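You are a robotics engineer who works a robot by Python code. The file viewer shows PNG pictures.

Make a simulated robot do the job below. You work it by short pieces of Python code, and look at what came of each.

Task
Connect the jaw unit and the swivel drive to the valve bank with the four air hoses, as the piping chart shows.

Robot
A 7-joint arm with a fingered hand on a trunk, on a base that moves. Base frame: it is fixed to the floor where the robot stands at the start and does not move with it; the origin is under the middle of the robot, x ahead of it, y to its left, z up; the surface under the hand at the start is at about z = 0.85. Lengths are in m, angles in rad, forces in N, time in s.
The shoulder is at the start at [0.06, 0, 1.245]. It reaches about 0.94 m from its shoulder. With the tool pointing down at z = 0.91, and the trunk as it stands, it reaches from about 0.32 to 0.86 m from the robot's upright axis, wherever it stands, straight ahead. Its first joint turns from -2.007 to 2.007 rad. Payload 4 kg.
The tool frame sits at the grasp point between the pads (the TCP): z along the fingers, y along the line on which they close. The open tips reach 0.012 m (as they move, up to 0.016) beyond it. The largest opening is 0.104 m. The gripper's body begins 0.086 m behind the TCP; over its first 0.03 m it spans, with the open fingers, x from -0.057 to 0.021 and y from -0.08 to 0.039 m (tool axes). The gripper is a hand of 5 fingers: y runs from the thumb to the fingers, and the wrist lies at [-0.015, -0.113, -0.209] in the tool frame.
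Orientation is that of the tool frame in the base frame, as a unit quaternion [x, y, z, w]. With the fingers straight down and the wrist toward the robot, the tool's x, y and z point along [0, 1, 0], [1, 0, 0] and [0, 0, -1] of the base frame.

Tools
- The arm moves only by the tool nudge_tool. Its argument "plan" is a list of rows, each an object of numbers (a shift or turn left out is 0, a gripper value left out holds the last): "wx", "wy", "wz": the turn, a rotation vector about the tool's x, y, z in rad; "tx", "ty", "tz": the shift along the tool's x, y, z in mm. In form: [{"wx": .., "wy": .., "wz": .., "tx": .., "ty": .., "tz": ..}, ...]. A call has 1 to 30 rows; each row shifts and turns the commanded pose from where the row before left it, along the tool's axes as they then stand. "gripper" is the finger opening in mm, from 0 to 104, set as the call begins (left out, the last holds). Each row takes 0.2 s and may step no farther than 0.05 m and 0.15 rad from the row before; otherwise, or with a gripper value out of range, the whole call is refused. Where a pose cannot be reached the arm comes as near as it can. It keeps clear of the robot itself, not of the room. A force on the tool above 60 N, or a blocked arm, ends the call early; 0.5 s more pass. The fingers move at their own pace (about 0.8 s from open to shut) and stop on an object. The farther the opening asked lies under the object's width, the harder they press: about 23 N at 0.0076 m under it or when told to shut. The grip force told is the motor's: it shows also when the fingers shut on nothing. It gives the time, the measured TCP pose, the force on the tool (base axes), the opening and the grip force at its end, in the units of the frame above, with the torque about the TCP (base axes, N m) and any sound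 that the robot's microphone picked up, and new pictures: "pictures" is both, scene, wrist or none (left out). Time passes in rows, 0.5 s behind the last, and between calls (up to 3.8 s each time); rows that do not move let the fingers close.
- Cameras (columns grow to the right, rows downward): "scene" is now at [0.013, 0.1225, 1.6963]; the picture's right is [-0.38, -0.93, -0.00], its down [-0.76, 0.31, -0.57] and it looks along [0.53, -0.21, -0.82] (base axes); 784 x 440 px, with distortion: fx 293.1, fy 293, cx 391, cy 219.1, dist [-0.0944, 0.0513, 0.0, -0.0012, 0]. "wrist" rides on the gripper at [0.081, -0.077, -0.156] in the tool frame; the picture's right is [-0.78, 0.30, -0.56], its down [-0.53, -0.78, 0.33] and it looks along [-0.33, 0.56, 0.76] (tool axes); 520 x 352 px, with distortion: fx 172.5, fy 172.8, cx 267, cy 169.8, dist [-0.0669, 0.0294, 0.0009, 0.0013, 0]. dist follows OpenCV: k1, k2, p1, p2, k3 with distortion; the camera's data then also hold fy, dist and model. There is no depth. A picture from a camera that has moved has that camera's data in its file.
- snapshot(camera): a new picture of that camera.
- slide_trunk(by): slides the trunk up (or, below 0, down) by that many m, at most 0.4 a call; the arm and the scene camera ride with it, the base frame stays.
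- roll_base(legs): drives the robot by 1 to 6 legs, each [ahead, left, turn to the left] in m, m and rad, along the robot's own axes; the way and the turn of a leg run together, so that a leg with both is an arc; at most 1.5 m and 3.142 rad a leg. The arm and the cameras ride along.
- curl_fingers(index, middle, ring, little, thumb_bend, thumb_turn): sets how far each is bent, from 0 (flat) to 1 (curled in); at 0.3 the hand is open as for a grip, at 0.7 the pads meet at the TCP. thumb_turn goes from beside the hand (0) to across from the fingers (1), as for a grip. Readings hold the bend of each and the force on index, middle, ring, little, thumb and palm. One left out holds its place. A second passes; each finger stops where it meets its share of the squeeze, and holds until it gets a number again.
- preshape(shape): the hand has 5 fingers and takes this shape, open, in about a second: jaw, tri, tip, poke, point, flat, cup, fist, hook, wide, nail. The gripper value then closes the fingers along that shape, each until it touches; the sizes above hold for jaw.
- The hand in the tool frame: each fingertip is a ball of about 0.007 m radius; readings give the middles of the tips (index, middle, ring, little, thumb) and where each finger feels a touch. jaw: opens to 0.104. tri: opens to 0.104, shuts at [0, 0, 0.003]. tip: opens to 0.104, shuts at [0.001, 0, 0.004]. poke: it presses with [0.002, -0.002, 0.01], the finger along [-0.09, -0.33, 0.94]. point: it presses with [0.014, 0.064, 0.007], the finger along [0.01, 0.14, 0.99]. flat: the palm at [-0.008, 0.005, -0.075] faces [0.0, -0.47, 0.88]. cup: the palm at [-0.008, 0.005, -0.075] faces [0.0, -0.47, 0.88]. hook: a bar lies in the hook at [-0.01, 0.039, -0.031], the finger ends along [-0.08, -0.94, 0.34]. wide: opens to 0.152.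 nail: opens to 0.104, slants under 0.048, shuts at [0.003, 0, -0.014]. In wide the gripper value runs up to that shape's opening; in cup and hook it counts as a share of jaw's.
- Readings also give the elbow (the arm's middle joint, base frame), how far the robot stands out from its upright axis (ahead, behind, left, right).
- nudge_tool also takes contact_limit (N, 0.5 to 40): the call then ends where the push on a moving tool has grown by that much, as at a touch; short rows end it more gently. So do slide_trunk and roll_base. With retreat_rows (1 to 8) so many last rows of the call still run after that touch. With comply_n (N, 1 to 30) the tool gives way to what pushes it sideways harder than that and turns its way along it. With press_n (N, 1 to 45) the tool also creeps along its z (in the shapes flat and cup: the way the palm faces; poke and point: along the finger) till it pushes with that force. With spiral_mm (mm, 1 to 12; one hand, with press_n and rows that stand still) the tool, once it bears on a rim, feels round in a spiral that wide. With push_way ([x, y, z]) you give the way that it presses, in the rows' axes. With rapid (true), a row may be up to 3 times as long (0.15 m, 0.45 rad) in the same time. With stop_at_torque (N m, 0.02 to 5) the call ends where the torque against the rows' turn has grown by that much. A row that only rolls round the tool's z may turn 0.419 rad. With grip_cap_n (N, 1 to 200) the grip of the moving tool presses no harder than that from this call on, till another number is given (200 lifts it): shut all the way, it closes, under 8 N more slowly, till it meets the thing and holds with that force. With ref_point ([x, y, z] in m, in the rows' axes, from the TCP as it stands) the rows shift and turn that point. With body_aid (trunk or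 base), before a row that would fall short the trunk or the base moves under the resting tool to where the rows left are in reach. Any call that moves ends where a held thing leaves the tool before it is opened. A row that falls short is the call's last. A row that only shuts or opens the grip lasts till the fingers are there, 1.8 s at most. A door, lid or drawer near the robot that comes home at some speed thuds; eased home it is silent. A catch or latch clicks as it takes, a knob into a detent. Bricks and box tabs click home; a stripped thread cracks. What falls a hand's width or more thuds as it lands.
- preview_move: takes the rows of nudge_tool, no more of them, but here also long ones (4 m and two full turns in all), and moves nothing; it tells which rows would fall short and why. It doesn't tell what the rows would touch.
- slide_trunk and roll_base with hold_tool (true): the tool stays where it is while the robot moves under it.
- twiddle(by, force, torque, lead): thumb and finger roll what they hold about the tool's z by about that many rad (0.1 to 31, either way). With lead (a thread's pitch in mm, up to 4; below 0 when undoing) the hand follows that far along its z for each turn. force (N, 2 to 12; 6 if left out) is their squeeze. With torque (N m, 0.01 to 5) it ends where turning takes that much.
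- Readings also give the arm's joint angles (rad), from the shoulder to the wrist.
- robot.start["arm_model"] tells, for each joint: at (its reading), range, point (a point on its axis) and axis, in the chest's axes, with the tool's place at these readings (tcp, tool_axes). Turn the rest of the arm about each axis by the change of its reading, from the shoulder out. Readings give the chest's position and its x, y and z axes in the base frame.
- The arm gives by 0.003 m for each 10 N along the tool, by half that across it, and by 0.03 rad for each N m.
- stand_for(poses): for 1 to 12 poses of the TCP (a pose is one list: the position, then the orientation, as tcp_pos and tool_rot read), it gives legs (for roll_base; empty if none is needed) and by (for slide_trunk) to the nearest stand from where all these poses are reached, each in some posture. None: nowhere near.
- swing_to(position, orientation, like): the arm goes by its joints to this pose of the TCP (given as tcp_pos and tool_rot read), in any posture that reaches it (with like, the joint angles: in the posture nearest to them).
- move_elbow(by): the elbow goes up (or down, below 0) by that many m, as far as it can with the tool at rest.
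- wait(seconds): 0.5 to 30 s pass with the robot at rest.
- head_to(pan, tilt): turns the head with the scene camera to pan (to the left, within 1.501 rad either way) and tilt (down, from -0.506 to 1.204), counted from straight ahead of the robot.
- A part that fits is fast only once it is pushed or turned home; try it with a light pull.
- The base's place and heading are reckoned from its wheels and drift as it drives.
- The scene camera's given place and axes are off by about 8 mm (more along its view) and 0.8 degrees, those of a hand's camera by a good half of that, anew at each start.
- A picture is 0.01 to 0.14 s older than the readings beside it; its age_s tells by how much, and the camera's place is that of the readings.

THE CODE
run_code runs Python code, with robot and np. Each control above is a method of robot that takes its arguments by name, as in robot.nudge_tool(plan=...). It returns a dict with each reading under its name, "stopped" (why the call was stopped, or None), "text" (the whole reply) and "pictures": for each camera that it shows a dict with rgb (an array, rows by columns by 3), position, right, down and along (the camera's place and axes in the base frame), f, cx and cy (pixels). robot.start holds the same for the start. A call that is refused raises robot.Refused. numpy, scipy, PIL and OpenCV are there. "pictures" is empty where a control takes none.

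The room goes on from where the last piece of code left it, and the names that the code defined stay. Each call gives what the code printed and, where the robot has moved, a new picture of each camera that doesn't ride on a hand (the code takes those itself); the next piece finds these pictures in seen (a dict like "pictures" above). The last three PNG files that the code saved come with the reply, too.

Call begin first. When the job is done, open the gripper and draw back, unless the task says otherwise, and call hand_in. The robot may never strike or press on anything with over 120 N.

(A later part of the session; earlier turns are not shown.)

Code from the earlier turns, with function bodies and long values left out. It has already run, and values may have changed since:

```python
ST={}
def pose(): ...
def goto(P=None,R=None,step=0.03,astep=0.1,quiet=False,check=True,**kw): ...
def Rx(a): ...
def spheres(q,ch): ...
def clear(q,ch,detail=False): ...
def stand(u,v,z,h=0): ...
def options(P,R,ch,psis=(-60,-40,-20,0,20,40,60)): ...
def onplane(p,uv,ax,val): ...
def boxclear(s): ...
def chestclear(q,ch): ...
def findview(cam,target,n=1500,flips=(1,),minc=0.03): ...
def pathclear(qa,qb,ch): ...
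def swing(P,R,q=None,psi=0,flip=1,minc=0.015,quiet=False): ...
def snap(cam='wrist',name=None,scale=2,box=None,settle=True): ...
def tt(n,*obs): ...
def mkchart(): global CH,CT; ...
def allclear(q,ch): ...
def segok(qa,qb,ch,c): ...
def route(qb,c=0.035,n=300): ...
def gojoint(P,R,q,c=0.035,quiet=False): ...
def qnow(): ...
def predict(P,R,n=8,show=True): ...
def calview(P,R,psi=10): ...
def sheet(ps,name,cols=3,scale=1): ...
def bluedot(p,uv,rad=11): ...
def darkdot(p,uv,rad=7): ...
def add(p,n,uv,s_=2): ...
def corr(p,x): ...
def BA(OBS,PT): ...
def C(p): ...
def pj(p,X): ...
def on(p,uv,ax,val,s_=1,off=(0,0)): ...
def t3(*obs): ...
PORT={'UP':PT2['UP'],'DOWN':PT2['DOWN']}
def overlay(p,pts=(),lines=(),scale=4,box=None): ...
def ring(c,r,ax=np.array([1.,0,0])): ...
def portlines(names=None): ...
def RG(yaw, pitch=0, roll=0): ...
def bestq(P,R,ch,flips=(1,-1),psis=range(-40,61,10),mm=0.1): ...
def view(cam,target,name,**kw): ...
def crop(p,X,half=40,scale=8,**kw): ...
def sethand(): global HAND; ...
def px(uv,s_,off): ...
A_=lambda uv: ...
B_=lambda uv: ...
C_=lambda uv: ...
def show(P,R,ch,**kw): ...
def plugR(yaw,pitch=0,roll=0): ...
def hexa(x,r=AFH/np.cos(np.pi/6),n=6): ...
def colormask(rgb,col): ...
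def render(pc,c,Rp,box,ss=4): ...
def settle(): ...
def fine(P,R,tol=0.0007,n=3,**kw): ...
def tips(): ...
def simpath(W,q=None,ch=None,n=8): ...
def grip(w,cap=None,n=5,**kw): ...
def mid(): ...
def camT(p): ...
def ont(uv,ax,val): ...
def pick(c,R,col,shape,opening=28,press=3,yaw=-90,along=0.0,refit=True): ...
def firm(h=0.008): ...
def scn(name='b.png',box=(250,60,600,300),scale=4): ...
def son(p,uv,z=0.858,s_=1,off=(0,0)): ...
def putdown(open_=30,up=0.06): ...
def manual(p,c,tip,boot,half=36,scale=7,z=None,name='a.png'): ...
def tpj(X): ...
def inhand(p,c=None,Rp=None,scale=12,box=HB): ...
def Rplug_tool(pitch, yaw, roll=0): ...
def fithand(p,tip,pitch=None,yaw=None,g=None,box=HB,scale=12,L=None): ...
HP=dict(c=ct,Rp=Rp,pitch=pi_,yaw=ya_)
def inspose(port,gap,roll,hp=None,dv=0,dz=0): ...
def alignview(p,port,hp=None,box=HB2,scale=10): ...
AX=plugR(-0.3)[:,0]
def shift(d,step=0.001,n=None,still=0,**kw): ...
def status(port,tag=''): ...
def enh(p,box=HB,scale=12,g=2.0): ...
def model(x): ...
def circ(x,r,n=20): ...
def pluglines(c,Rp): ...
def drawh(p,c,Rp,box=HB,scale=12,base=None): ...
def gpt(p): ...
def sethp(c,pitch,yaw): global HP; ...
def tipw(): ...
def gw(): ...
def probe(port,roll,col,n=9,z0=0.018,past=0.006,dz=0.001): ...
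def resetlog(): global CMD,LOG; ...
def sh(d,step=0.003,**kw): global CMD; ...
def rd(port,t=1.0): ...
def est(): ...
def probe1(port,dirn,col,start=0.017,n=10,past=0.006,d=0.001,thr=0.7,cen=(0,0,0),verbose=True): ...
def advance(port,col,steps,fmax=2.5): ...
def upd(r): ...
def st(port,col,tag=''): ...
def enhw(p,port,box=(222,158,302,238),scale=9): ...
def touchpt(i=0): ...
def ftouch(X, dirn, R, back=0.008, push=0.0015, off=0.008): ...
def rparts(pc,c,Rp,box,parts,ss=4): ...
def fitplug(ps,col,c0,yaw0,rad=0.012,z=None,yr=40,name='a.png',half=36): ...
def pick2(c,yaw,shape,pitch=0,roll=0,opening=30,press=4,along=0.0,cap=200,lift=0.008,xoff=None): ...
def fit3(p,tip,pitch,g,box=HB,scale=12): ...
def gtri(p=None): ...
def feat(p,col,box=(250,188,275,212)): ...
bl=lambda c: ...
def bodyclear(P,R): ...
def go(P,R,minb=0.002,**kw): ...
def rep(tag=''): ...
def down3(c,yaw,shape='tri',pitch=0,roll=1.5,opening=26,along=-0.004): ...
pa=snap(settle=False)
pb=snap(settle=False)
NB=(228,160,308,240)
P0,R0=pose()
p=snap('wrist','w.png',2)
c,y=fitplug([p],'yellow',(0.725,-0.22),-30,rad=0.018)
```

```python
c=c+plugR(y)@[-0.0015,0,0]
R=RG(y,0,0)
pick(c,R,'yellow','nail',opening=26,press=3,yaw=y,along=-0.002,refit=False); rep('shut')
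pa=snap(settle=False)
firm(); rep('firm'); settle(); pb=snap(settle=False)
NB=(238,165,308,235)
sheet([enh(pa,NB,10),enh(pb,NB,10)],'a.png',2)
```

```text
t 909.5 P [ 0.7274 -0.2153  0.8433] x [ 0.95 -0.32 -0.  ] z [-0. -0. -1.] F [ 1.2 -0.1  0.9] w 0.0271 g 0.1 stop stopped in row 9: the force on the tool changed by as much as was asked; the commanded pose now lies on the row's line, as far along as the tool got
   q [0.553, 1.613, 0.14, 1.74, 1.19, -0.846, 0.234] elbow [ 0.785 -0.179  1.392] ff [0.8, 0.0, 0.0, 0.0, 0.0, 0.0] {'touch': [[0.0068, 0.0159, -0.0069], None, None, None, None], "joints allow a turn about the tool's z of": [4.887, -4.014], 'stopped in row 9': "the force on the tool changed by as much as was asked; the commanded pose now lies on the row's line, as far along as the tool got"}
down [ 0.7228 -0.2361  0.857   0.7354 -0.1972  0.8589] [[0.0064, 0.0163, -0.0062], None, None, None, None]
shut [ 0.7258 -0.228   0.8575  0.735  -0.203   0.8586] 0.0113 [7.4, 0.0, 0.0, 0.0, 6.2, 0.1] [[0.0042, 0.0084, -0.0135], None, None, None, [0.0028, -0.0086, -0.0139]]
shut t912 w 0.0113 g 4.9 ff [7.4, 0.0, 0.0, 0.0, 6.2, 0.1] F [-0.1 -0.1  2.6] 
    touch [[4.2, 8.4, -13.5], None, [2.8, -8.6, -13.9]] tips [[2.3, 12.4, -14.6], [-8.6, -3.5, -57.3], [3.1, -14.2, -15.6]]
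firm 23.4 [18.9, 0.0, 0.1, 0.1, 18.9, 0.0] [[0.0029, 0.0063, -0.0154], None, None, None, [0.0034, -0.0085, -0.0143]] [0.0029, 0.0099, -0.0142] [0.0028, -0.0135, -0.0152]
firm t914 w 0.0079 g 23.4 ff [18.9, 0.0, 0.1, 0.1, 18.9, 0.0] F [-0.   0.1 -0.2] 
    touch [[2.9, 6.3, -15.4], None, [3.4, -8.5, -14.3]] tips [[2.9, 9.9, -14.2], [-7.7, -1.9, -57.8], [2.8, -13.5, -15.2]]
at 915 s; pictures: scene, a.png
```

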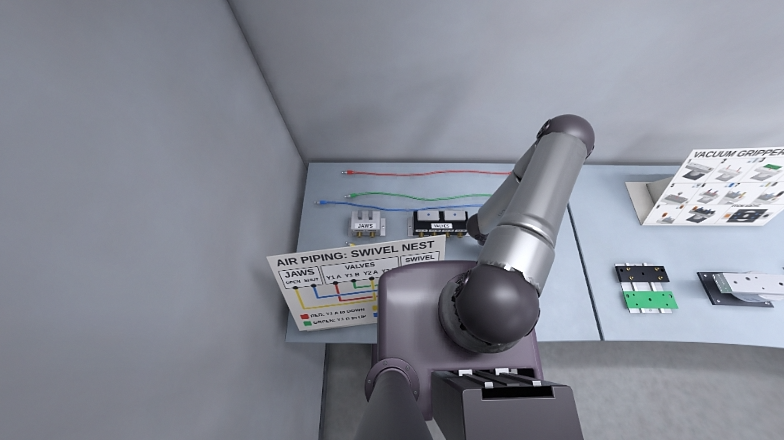

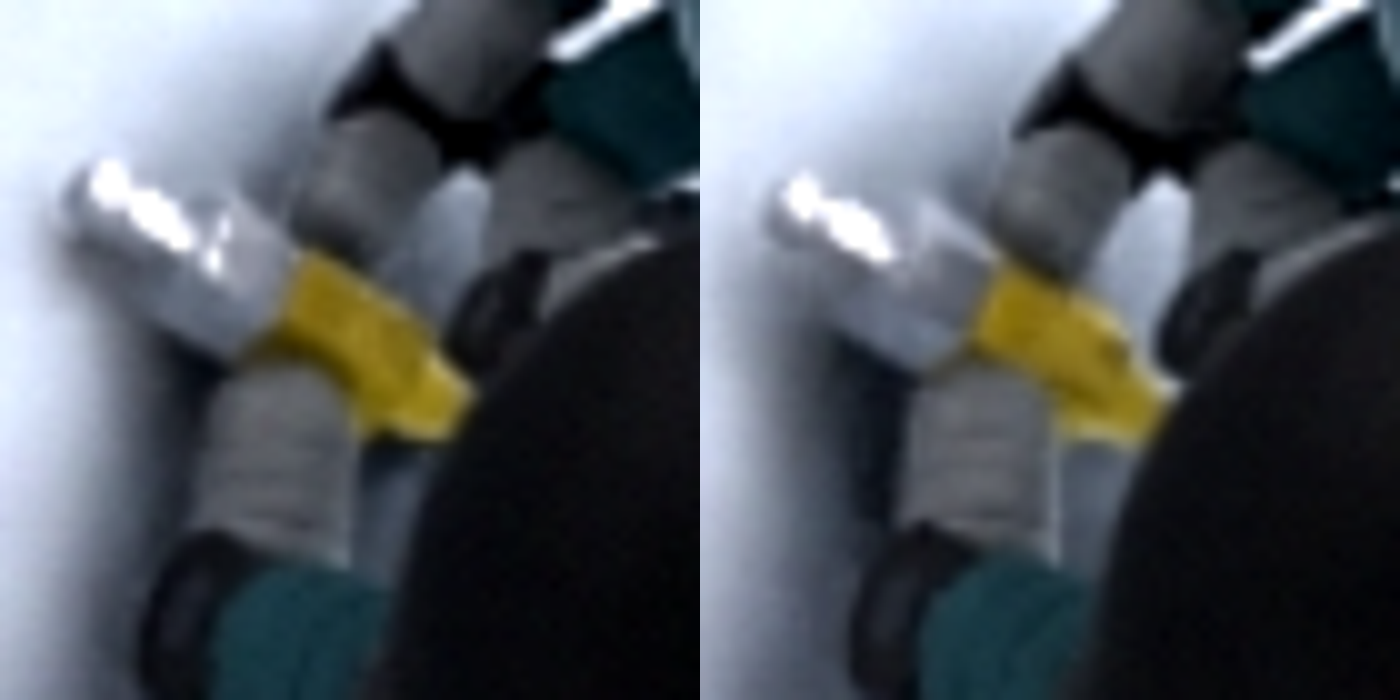

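```python
def gn(p=None):
    t=(p['r'] if p else ST['r'])['touch']; return (np.array(t[0])+t[4])/2
gs=[]
for k in range(4): settle(); gs.append(gn())
g=np.mean(gs,0); print(g)
pb=snap(settle=False)
ims=[]
for pit in (0,8):
    cc,yy=fit3(pb,(83,200),pit,g,box=NB,scale=10); ims.append(drawh(pb,cc,Rplug_tool(pit,yy),NB,10))
cc,yy=fit3(pb,(83,200),0,g,box=NB,scale=10); sethp(cc,0,yy)
sheet(ims,'a.png',2)
for roll in (0,10,25):
    P,R=inspose('Y2A',0.02,roll); Pe,_=inspose('Y2A',-0.0135,roll); print(roll,bodyclear(Pe,R))
    simpath([(pose()[0]+[0,0,0.03],pose()[1]),(P+[-0.01,-0.06,0],R),(P,R),(Pe,R)])
```

```text
[ 0.003  -0.0013 -0.0146]
pitch 0.0 yaw -4.1 ahead 0.0013 tip [ 0.0318 -0.0034 -0.0146]
pitch 8.0 yaw -8.0 ahead 0.0032 tip [ 0.0332 -0.0056 -0.0189]
pitch 0.0 yaw -4.1 ahead 0.0013 tip [ 0.0318 -0.0034 -0.0146]
0 0.015427867908368392
[ 0.7278 -0.2144  0.8797] clear 0.117 chest 0.083 margin 0.81 |q6|min 0.84 [ 0.56  1.5   0.15  1.84  1.2  -0.84  0.22] psi 13 (23, 24)
[ 0.7187 -0.1016  0.8722] clear 0.034 chest 0.096 margin 0.71 |q6|min 0.87 [ 0.33  1.61  0.26  1.95  1.1  -1.04  0.4 ] psi 26 (23, 9)
[ 0.7287 -0.0416  0.8722] clear 0.028 chest 0.096 margin 0.71 |q6|min 1.05 [ 0.23  1.64  0.37  1.9   1.23 -1.11  0.38] psi 37 (23, 9)
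[ 0.7622 -0.0416  0.8722] clear 0.032 chest 0.097 margin 0.76 |q6|min 1.10 [ 0.23  1.62  0.39  1.83  1.28 -1.1   0.27] psi 36 (19, 9)
10 0.014644766782889937
[ 0.7278 -0.2144  0.8797] clear 0.117 chest 0.083 margin 0.81 |q6|min 0.84 [ 0.56  1.5   0.15  1.84  1.2  -0.84  0.22] psi 13 (23, 24)
[ 0.7188 -0.099   0.8722] clear 0.036 chest 0.095 margin 0.66 |q6|min 0.84 [ 0.46  1.56  0.24  1.99  0.96 -0.88  0.37] psi 24 (23, 9)
[ 0.7288 -0.039   0.8722] clear 0.027 chest 0.096 margin 0.66 |q6|min 0.89 [ 0.35  1.59  0.35  1.97  1.09 -0.95  0.37] psi 34 (20, 9)
[ 0.7623 -0.039   0.8722] clear 0.030 chest 0.098 margin 0.69 |q6|min 0.92 [ 0.34  1.56  0.37  1.89  1.18 -0.92  0.26] psi 34 (20, 24)
25 0.01437594484976492
[ 0.7278 -0.2144  0.8797] clear 0.117 chest 0.083 margin 0.81 |q6|min 0.84 [ 0.56  1.5   0.15  1.84  1.2  -0.84  0.22] psi 13 (23, 24)
[ 0.7188 -0.0953  0.8731] clear 0.072 chest 0.088 margin 0.65 |q6|min 0.61 [ 0.67  1.5   0.24  2.    0.8  -0.61  0.26] psi 22 (23, 24)
[ 0.7288 -0.0353  0.8731] clear 0.037 chest 0.088 margin 0.65 |q6|min 0.62 [ 0.55  1.54  0.33  2.01  0.9  -0.7   0.3 ] psi 31 (23, 24)
[ 0.7623 -0.0353  0.8731] clear 0.041 chest 0.092 margin 0.66 |q6|min 0.64 [ 0.5   1.51  0.34  1.93  1.04 -0.64  0.2 ] psi 29 (23, 24)
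at 917 s; pictures: scene, a.png
```

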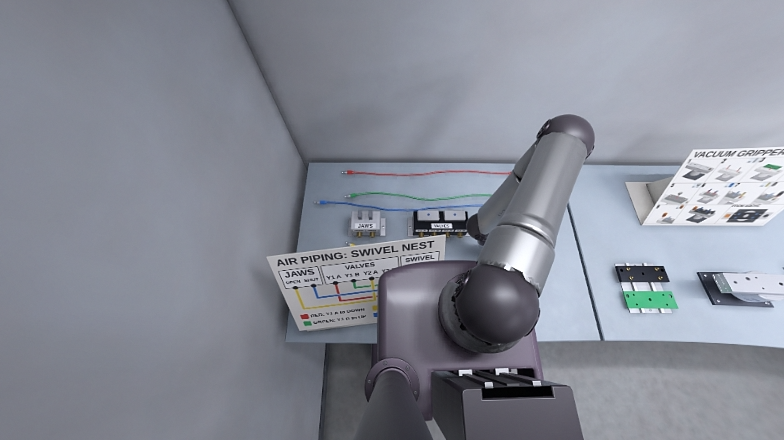

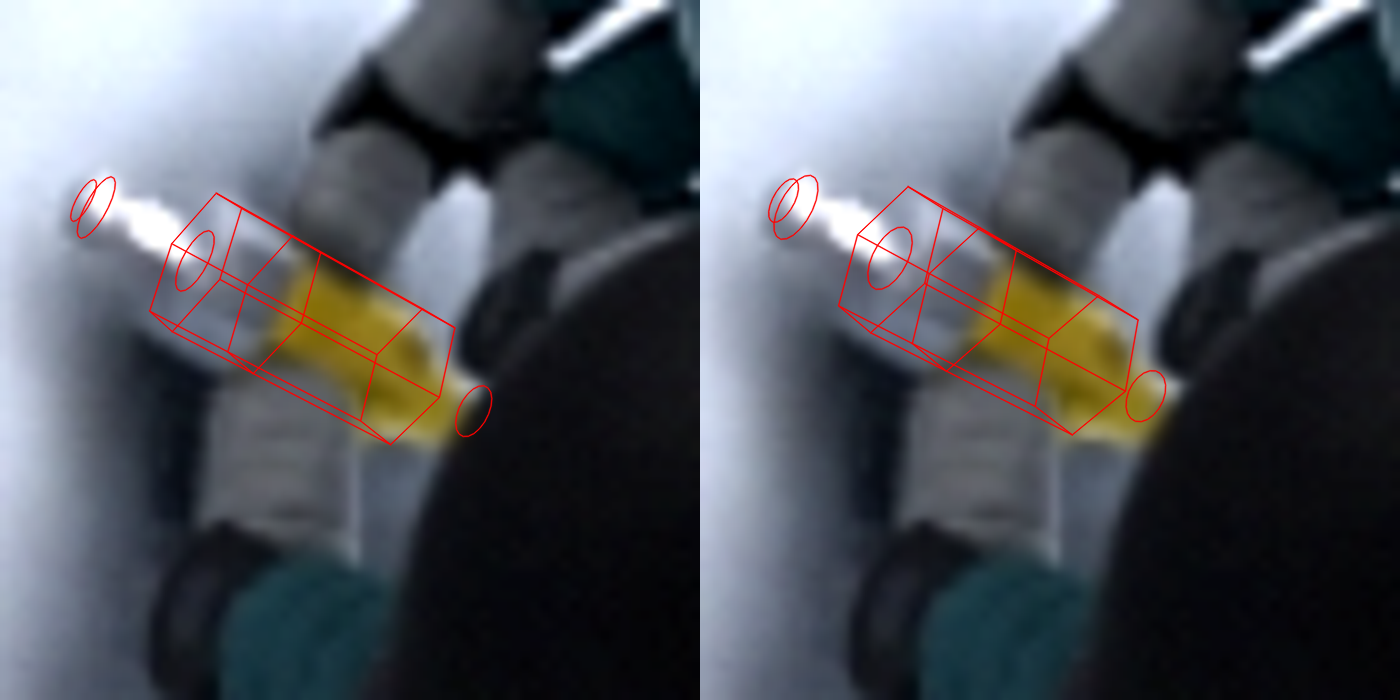

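```python
sethp(g+Rplug_tool(0,-3)[:,0]*0.0015,0,-3); sethand()
ROLL=25; port='Y2A'
P,R=inspose(port,0.015,ROLL)
go(pose()[0]+[0,0,0.03],pose()[1],step=0.006)
go(P+[-0.015,-0.06,0],R,step=0.008,astep=0.04); go(P,R,step=0.006); fine(P,R)
resetlog(); F=rd(port); p=snap('wrist','w.png',2,settle=False); rep(); print(est())
sheet([enhw(p,port,(228,155,308,235),9),drawh(p,HP['c'],HP['Rp'],(228,155,308,235),9)],'a.png',2)
```

```text
P [ 0.7278 -0.2143  0.879 ] err 0.0007 0.000 q [ 0.56  1.51  0.14  1.84  1.2  -0.84  0.22] psi 12 clr 0.116 F [ 0.4 -0.5 -0.4] g 23.3 0.0078  []
P [ 0.7194 -0.0945  0.8733] err 0.0011 0.008 q [ 0.67  1.52  0.23  1.99  0.75 -0.62  0.29] psi 22 clr 0.069 F [-0.2 -0.5  0.7] g 23.2 0.0074  []
P [ 0.7337 -0.0363  0.872 ] err 0.0014 0.006 q [ 0.53  1.55  0.31  1.98  0.89 -0.68  0.31] psi 30 clr 0.042 F [-0.2  0.8  0.1] g 22.8 0.0074  []
 t930 w 0.0074 g 23.1 ff [19.1, 0.1, 0.1, 0.0, 19.0, 0.0] F [-0.  -0.2 -0.2] 
    touch [[3.5, 5.6, -15.7], None, [2.5, -9.2, -13.9]] tips [[4.4, 9.9, -14.0], [-7.7, -1.9, -57.8], [2.8, -13.5, -15.2]]
[-0.015  -0.0001 -0.    ]
at 930 s; pictures: scene, w.png, a.png
```

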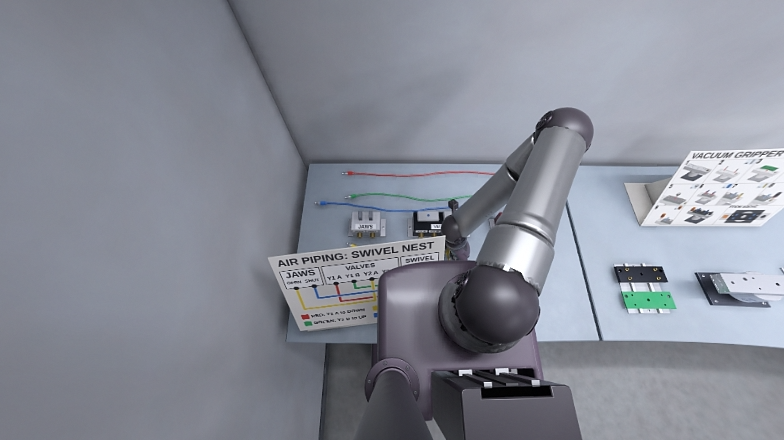

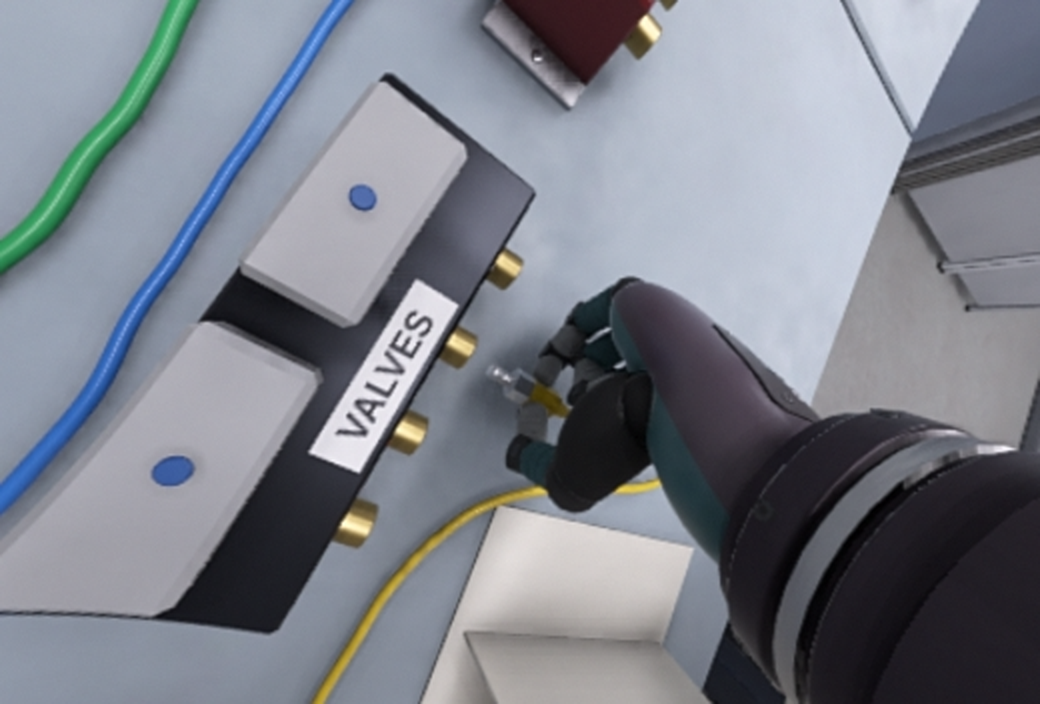

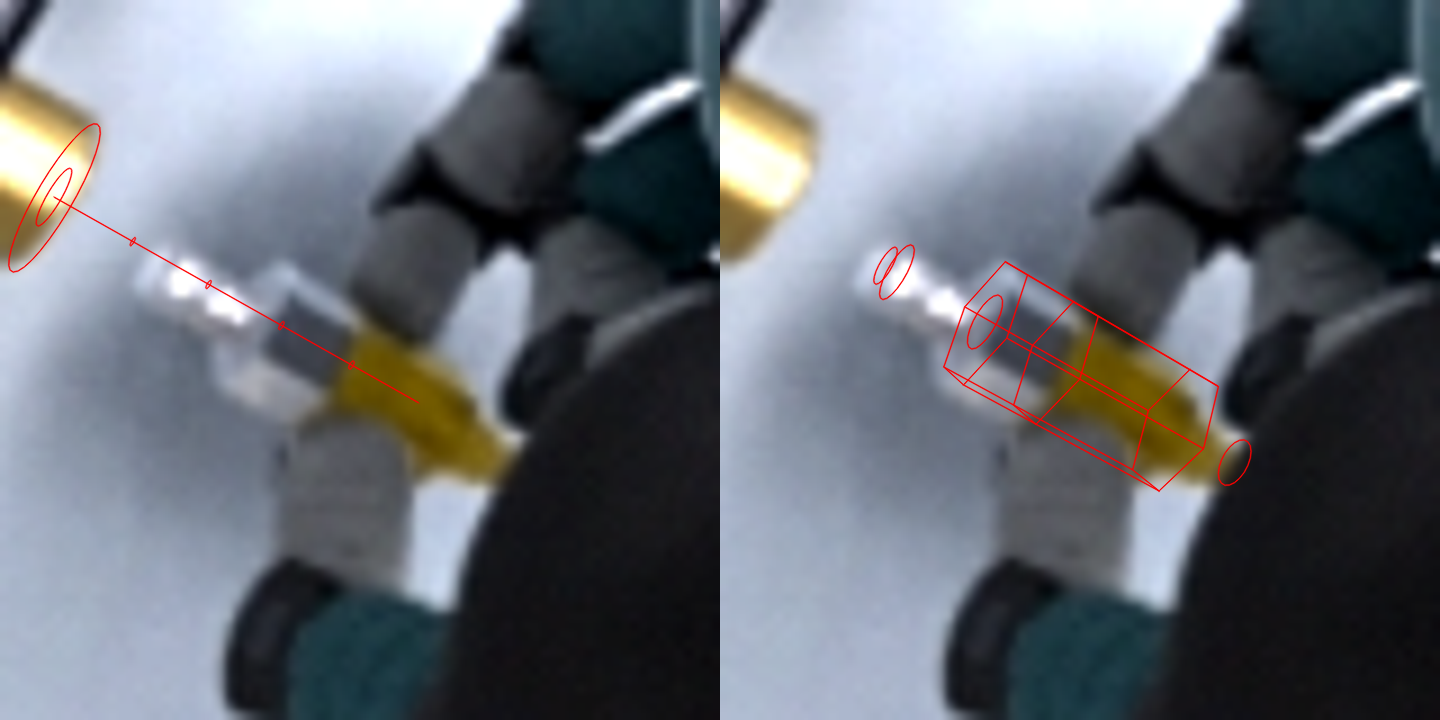

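```python
cen=np.array([0,-0.001,0])
zt=probe1(port,[0,0,1],'yellow',start=0.018,n=12,past=0.005,thr=0.5,cen=cen); print('top',zt)
zb=probe1(port,[0,0,-1],'yellow',start=0.018,n=12,past=0.005,thr=0.5,cen=cen); print('bot',zb)
e=est(); sh([-0.008-e[0],0,0]); rep()
```

```text
17.4 (raw 17.1) F -0.41 [270.3  196.83  87.82]
  16.4 (raw 17.6) F -0.26 [270.3  196.85  87.6 ]
  15.4 (raw 15.1) F -0.14 [270.31 196.82  87.92]
  14.4 (raw 14.6) F -0.16 [270.29 196.87  88.14]
  13.4 (raw 12.2) F -0.47 [270.27 196.87  86.98]
  12.4 (raw 11.8) F 0.08 [270.32 196.94  93.23]
  11.4 (raw 11.5) F 0.59 [270.38 196.8   92.01]
top 0.012569977261130764
  18.0 (raw 18.0) F 0.39 [265.36 195.43 122.15]
  17.0 (raw 17.2) F 0.04 [264.85 195.44 127.41]
  16.0 (raw 15.6) F 0.45 [264.97 195.47 126.97]
  15.0 (raw 13.7) F 0.16 [265.26 195.45 123.92]
  14.0 (raw 14.6) F -0.05 [265.44 195.57 126.04]
  13.0 (raw 13.1) F 0.61 [265.57 195.63 127.73]
bot 0.014175448337284626
 t960 w 0.0073 g 23.3 ff [19.7, 0.1, 0.0, 0.1, 19.5, 0.0] F [ 0.  -0.3  0.4] 
    touch [[4.3, 5.7, -14.6], None, [2.9, -7.1, -13.9]] tips [[3.8, 10.2, -13.8], [-7.7, -1.9, -57.8], [3.5, -12.9, -15.3]]
at 960 s; pictures: scene
```

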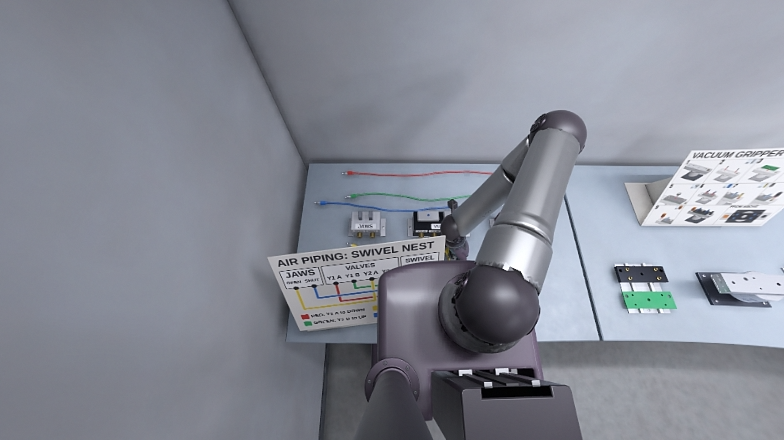

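```python
e=est(); sh(np.array([-0.006,-0.001,0.0007])-e); F=rd(port); F0=(F+rd(port))/2; print(est(),F0)
p=snap(settle=False); im=[enhw(p,port,(228,155,308,235),6)]
out=advance(port,'yellow',[0.002,0.002,0.001,0.001,0.001,0.001,0.001,0.001,0.001,0.001,0.001],fmax=2.5)
sheet(im+[enhw(p,port,(228,155,308,235),6) for p in (out[len(out)//2],out[-1])],'a.png',3)
```

```text
[-0.0058 -0.0009  0.0007] [ 0.2129  0.0609 -0.315 ]
[-3.8 -0.8  0.7] F [-0.1 -0.1  0.2] g 22.8 [270.  197.2 100.3] []
[-1.7 -0.8  0.7] F [-0.6 -0.1  0.2] g 23.6 [270.  197.3 100.9] []
[-0.7 -0.7  0.6] F [-1.2  0.5 -0.1] g 22.8 [270.1 197.   99.9] []
[ 0.3 -0.7  0.6] F [-1.5  0.4  0.2] g 23.3 [270.  196.9  97.1] []
[ 1.4 -0.6  0.7] F [-2.  -0.2 -0.5] g 22.9 [270.1 196.9  96.3] []
[ 2.4 -0.7  0.7] F [-2.6 -0.5 -0.6] g 23.8 [270.2 197.1  90.1] []
at 971 s; pictures: scene, a.png
```

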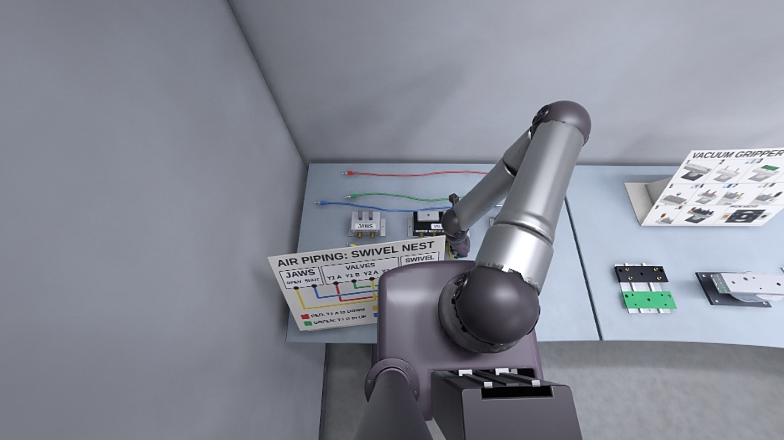

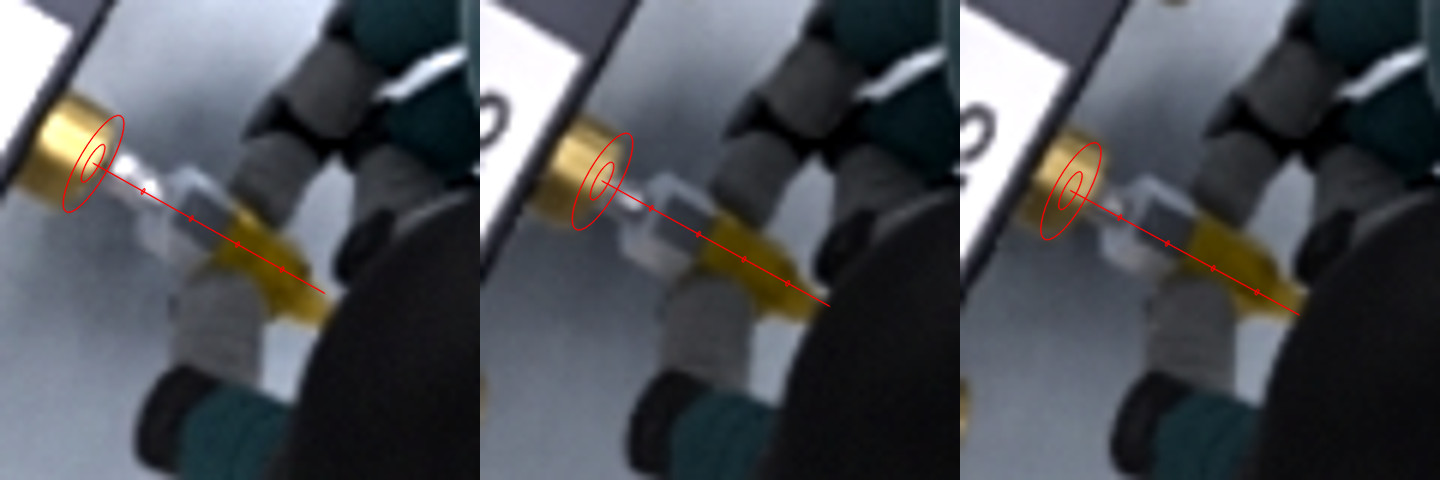

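```python
out=advance(port,'yellow',[0.001]*8,fmax=7)
rep()
sheet([enh(p,(228,155,308,235),6) for p in (out[0],out[len(out)//2],out[-1])],'a.png',3)
```

```text
[ 3.4 -0.7  0.7] F [-4.2 -0.3 -0.5] g 22.7 [270.2 197.   86.3] []
[ 4.3 -0.8  0.7] F [-3.8 -0.4  0. ] g 23.0 [270.2 197.   87.5] []
[ 5.2 -0.9  0.7] F [-5.4 -0.7 -0.1] g 23.1 [270.4 197.   80.6] []
[ 6.2 -0.9  0.7] F [-4.1 -0.  -0.5] g 23.0 [270.  196.8  89.8] []
[ 7.2 -0.9  0.7] F [-4.5 -0.5 -0.4] g 23.2 [269.8 196.8  91.3] []
[ 8.1 -0.9  0.7] F [-6.7 -0.3 -0.5] g 22.7 [269.7 196.7  94. ] []
[ 9.  -0.9  0.7] F [-6.8 -0.4 -0.2] g 22.9 [269.7 196.8  91.9] []
[ 9.8 -1.   0.7] F [-8.1 -1.  -0.8] g 22.7 [269.5 196.5  91. ] []
 t981 w 0.0074 g 22.7 ff [21.0, 0.0, 0.0, 0.0, 18.7, 0.1] F [-8.1 -1.  -0.8] 
    touch [[4.0, 6.0, -13.9], None, [3.8, -7.6, -14.4]] tips [[3.8, 10.2, -13.8], [-7.7, -1.9, -57.8], [2.7, -12.6, -15.3]]
at 981 s; pictures: scene, a.png
```

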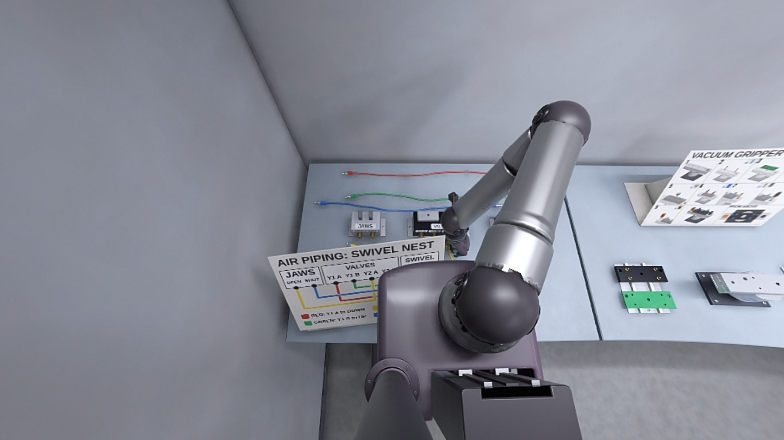

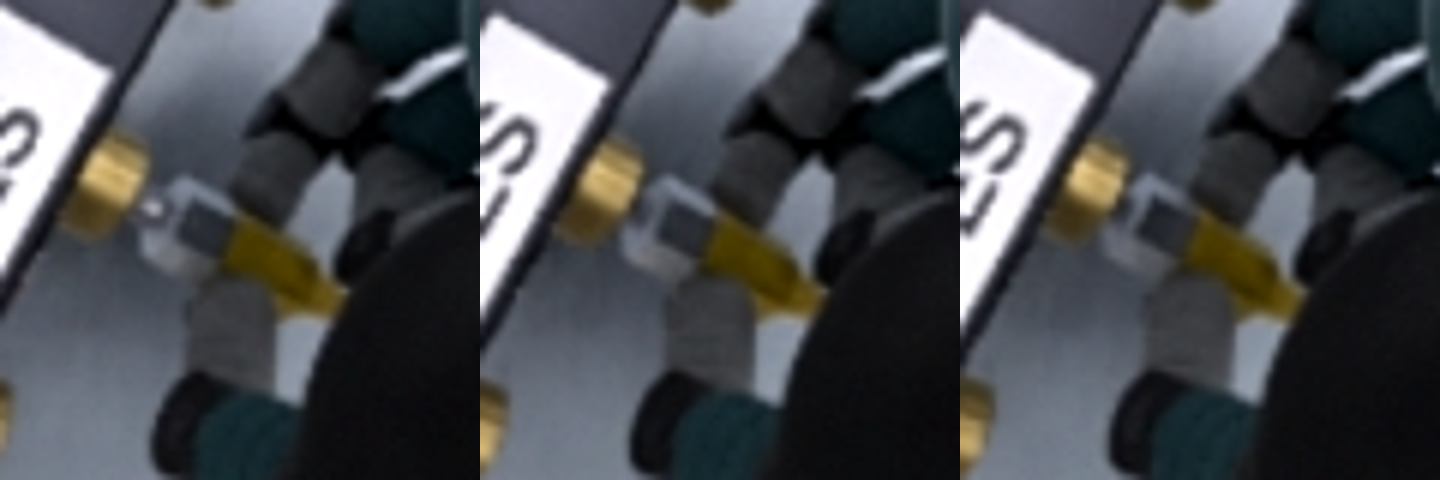

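```python
def adv2(port,col,n,fmax,d=0.001,box=(250,188,280,212),slip=1.0):
    out=[]; f0=feat(snap(settle=False),col,box)
    for k in range(n):
        r=sh(AX*d,step=0.001); ex={k_:r[k_] for k_ in r if 'sound' in k_ or 'heard' in k_}
        F=rd(port,0.6); ex.update({k_:ST['r'][k_] for k_ in ST['r'] if 'sound' in k_ or 'heard' in k_}); p=snap(settle=False); out.append(p); f=feat(p,col,box); r=ST['r']
        print((est()*1000).round(1),'F',F.round(1),'g',r['grasp_force'],r['gripper_width'],(f-f0).round(1),'tips x',r['fingertips'][0][0],r['fingertips'][4][0],ex or '')
        if ex or np.linalg.norm(F)>fmax or np.linalg.norm((f-f0)[:2])>slip or r['gripper_width']<0.004: break
    return out
out=adv2(port,'yellow',8,12.5)
rep()
sheet([enh(p,(228,155,308,235),6) for p in (out[0],out[len(out)//2],out[-1])],'a.png',3)
```

```text
[10.7 -0.9  0.7] F [-9.7 -1.  -0.8] g 22.9 0.0074 [-0.2 -0.1  3.2] tips x 0.0038 0.0027 
[11.6 -0.9  0.7] F [-10.8  -1.4  -1.2] g 22.9 0.0074 [-0.3 -0.2  0.6] tips x 0.0038 0.0027 
[12.5 -0.9  0.8] F [-11.6  -1.2  -1.4] g 23.0 0.0073 [-0.3 -0.2 -2.1] tips x 0.0038 0.0027 
[13.3 -0.9  0.8] F [-12.6  -0.9  -1.1] g 22.5 0.0073 [-0.9 -0.1  1.5] tips x 0.0028 0.0027 
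 t986 w 0.0073 g 22.5 ff [21.1, 0.0, 0.0, 0.1, 19.6, 0.1] F [-12.6  -0.9  -1.1] 
    touch [[3.2, 6.5, -13.8], None, [3.5, -7.7, -14.2]] tips [[2.8, 9.7, -13.6], [-7.7, -1.9, -57.8], [2.7, -13.0, -15.5]]
at 986 s; pictures: scene, a.png
```

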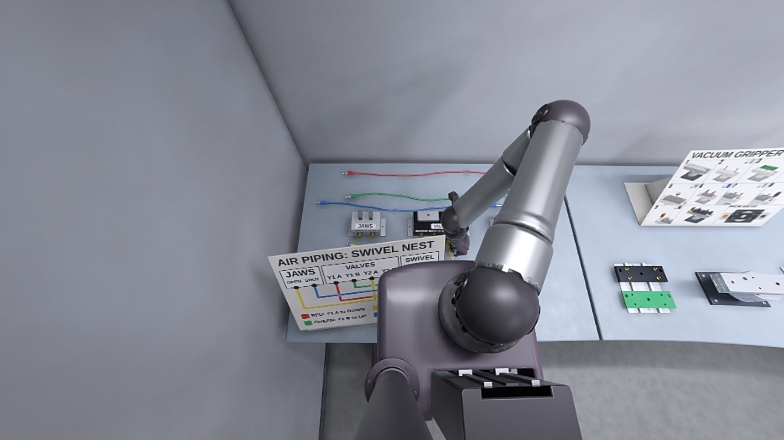

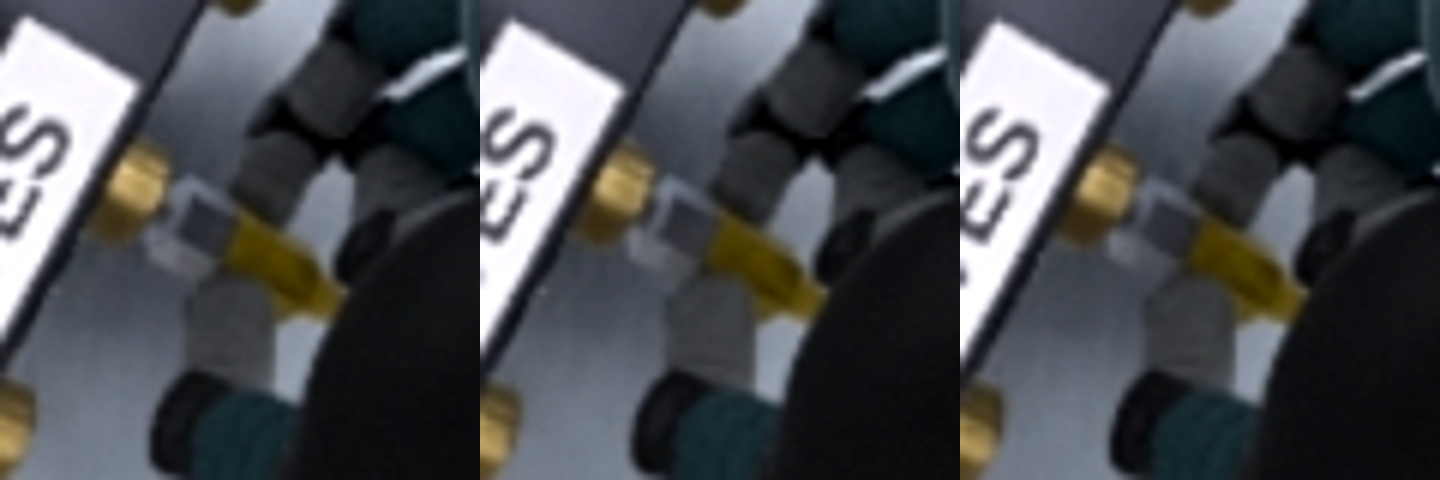

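```python
out=adv2(port,'yellow',8,20,box=(262,186,285,212),slip=1.2)
rep()
sheet([enh(p,(228,155,308,235),6) for p in (out[0],out[len(out)//2],out[-1])],'a.png',3)
```

```text
[14.2 -0.9  0.8] F [-14.3  -0.8   0.4] g 22.9 0.0073 [-0.  -0.  -1.4] tips x 0.0028 0.0027 
[15.  -0.9  0.8] F [-16.   -0.4  -0.8] g 23.3 0.0073 [ 0.  -0.   3.4] tips x 0.0028 0.0027 
[15.8 -0.9  0.8] F [-17.7  -0.7  -1.3] g 23.1 0.0073 [0.3 0.1 0.1] tips x 0.0028 0.0027 
[16.7 -0.9  0.8] F [-17.   -1.6  -2.1] g 22.4 0.0073 [ 1.2  0.  -6.6] tips x 0.0028 0.0007 
 t990 w 0.0073 g 22.4 ff [21.6, 0.1, 0.1, 0.1, 17.4, 0.0] F [-17.   -1.6  -2.1] 
    touch [[2.7, 5.7, -14.7], None, [1.5, -7.1, -15.0]] tips [[2.8, 9.7, -13.6], [-7.7, -1.9, -57.8], [0.7, -12.1, -15.5]]
at 990 s; pictures: scene, a.png
```

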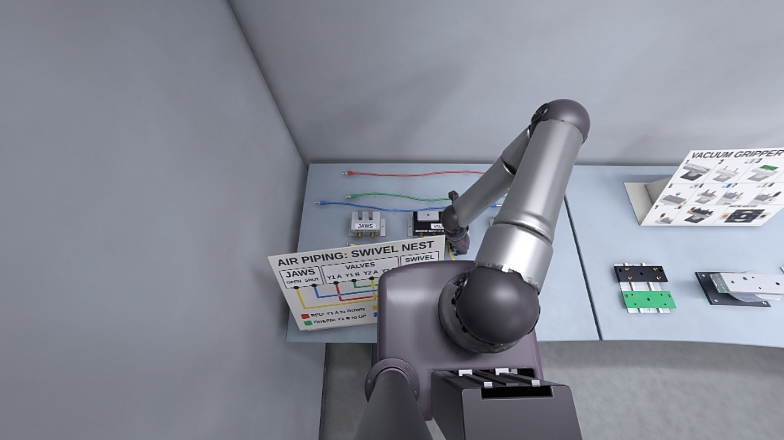

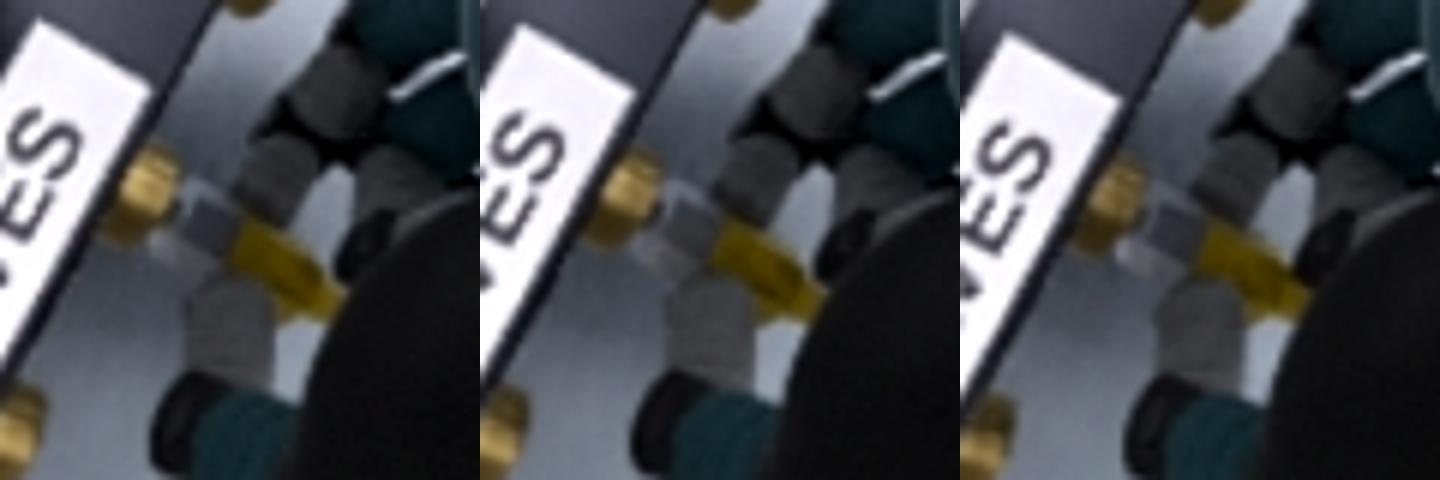

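```python
out=[]
for k in range(10):
    sh(AX*-0.002 if k<3 else AX*-0.001,step=0.001); F=rd(port,0.6); p=snap(settle=False); out.append(p); r=ST['r']
    print((est()*1000).round(1),((tipw()-PORT[port])*1000).round(1),'F',F.round(1),r['fingertips'][0][0],r['fingertips'][4][0])
    if F[0]>-0.7: break
rep()
sheet([enh(p,(228,155,308,235),6) for p in (out[0],out[len(out)//2],out[-1])],'a.png',3)
```

```text
[14.5 -0.8  0.9] [ 9.8 -0.8  1.3] F [-14.9  -1.6  -1.7] 0.0028 -0.0004
[12.5 -0.8  0.9] [11.5 -0.6  0.9] F [-10.2  -0.9  -1.8] 0.0028 0.0007
[10.5 -0.8  0.9] [11.1 -0.4  0.9] F [-7.7 -1.9 -1.8] 0.0028 0.0019
[ 9.5 -0.8  0.9] [ 8.6 -0.8  1. ] F [-5.8 -0.6  0.5] 0.0028 0.0019
[ 8.5 -0.8  0.9] [ 8.1 -0.7  1.3] F [-4.2 -0.2 -0.9] 0.0028 0.0033
[ 7.5 -0.8  0.9] [ 7.9 -0.5  1.1] F [-3.6  0.   0.8] 0.0028 0.0033
[ 6.6 -0.8  0.9] [9.1 0.4 1.1] F [-1.9  0.3  0.8] 0.0028 0.0033
[ 5.6 -0.7  0.9] [8.6 0.6 1.4] F [ 1.4  0.5 -1.4] 0.0041 0.0045
 t999 w 0.0074 g 23.0 ff [21.7, 0.0, 0.0, 0.1, 19.9, 0.0] F [ 1.4  0.5 -1.4] 
    touch [[2.7, 6.1, -13.7], None, [3.8, -8.3, -14.6]] tips [[4.1, 10.3, -13.8], [-7.7, -1.9, -57.8], [4.5, -12.8, -15.5]]
at 999 s; pictures: scene, a.png
```

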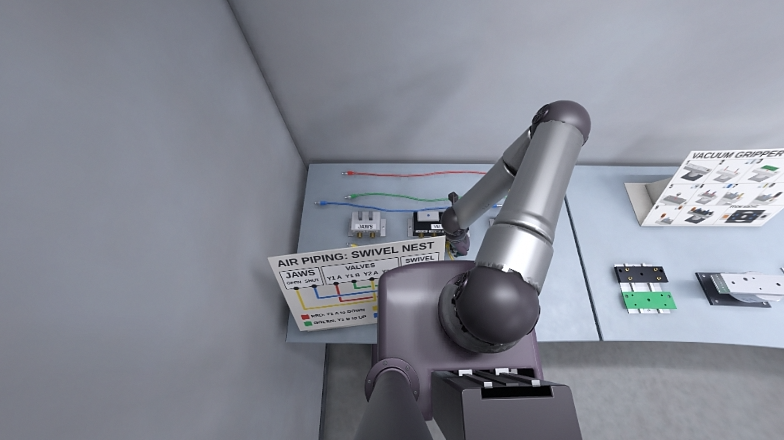

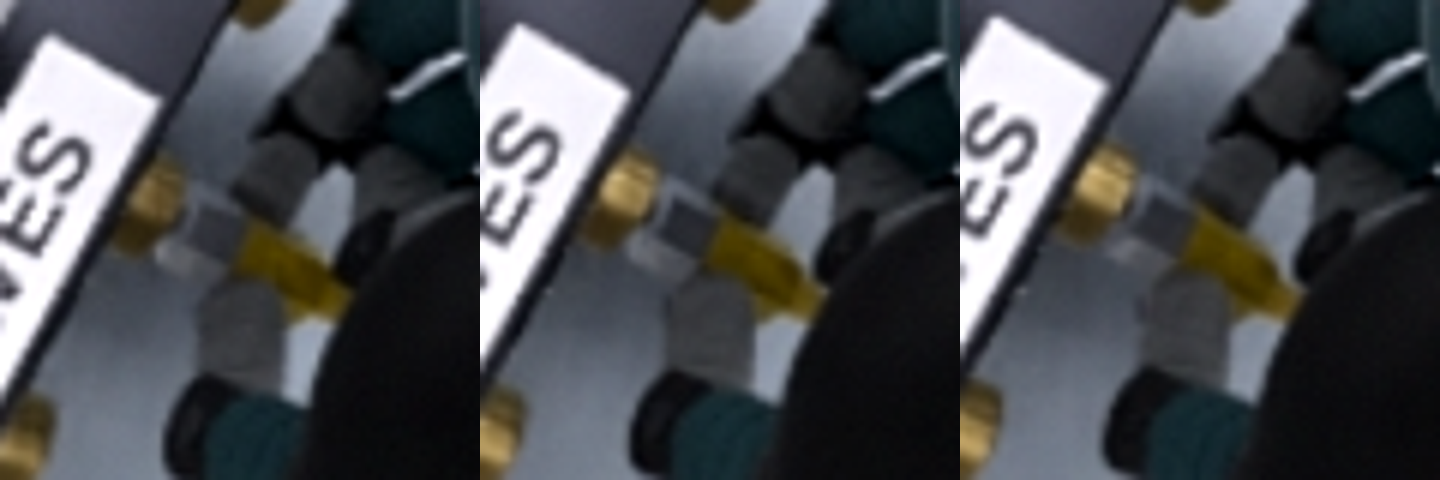

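```python
sh(AX*0.0007); print(rd(port))
grip(28); rep(); pa=snap(settle=False)
P0,R0=pose(); go(P0+R0@[-0.01,0,-0.045],R0,step=0.006); pb=snap('wrist','w.png',2)
go(pose()[0]+[-0.025,0,0],R0,step=0.006); pc=snap()
X=PORT[port]+[-0.015,0,0]
sheet([crop(q_,X,32,7)[0] for q_ in (pa,pb,pc)],'a.png',3)
```

```text
[-1.1201  1.6362 -1.4   ]
 t1002 w 0.0276 g 0.1 ff [0.0, 0.0, 0.1, 0.0, 0.0, 0.0] F [-0.4  0.4 -0.2] 
    touch [None, None, None] tips [[2.6, 20.8, -12.3], [-8.5, -2.9, -47.4], [2.4, -21.8, -15.1]]
P [ 0.7483 -0.0552  0.9154] err 0.0016 0.000 q [ 0.54  1.39  0.3   2.06  0.97 -0.61  0.24] psi 25 clr 0.045 F [ 0.4 -0.4  0.1] g 0.1 0.0277  []
P [ 0.7228 -0.0535  0.9154] err 0.0032 0.004 q [ 0.58  1.42  0.3   2.11  0.87 -0.67  0.32] psi 26 clr 0.029 F [ 0.   0.  -0.2] g 0.0 0.0277  []
at 1007 s; pictures: scene, w.png, a.png
```

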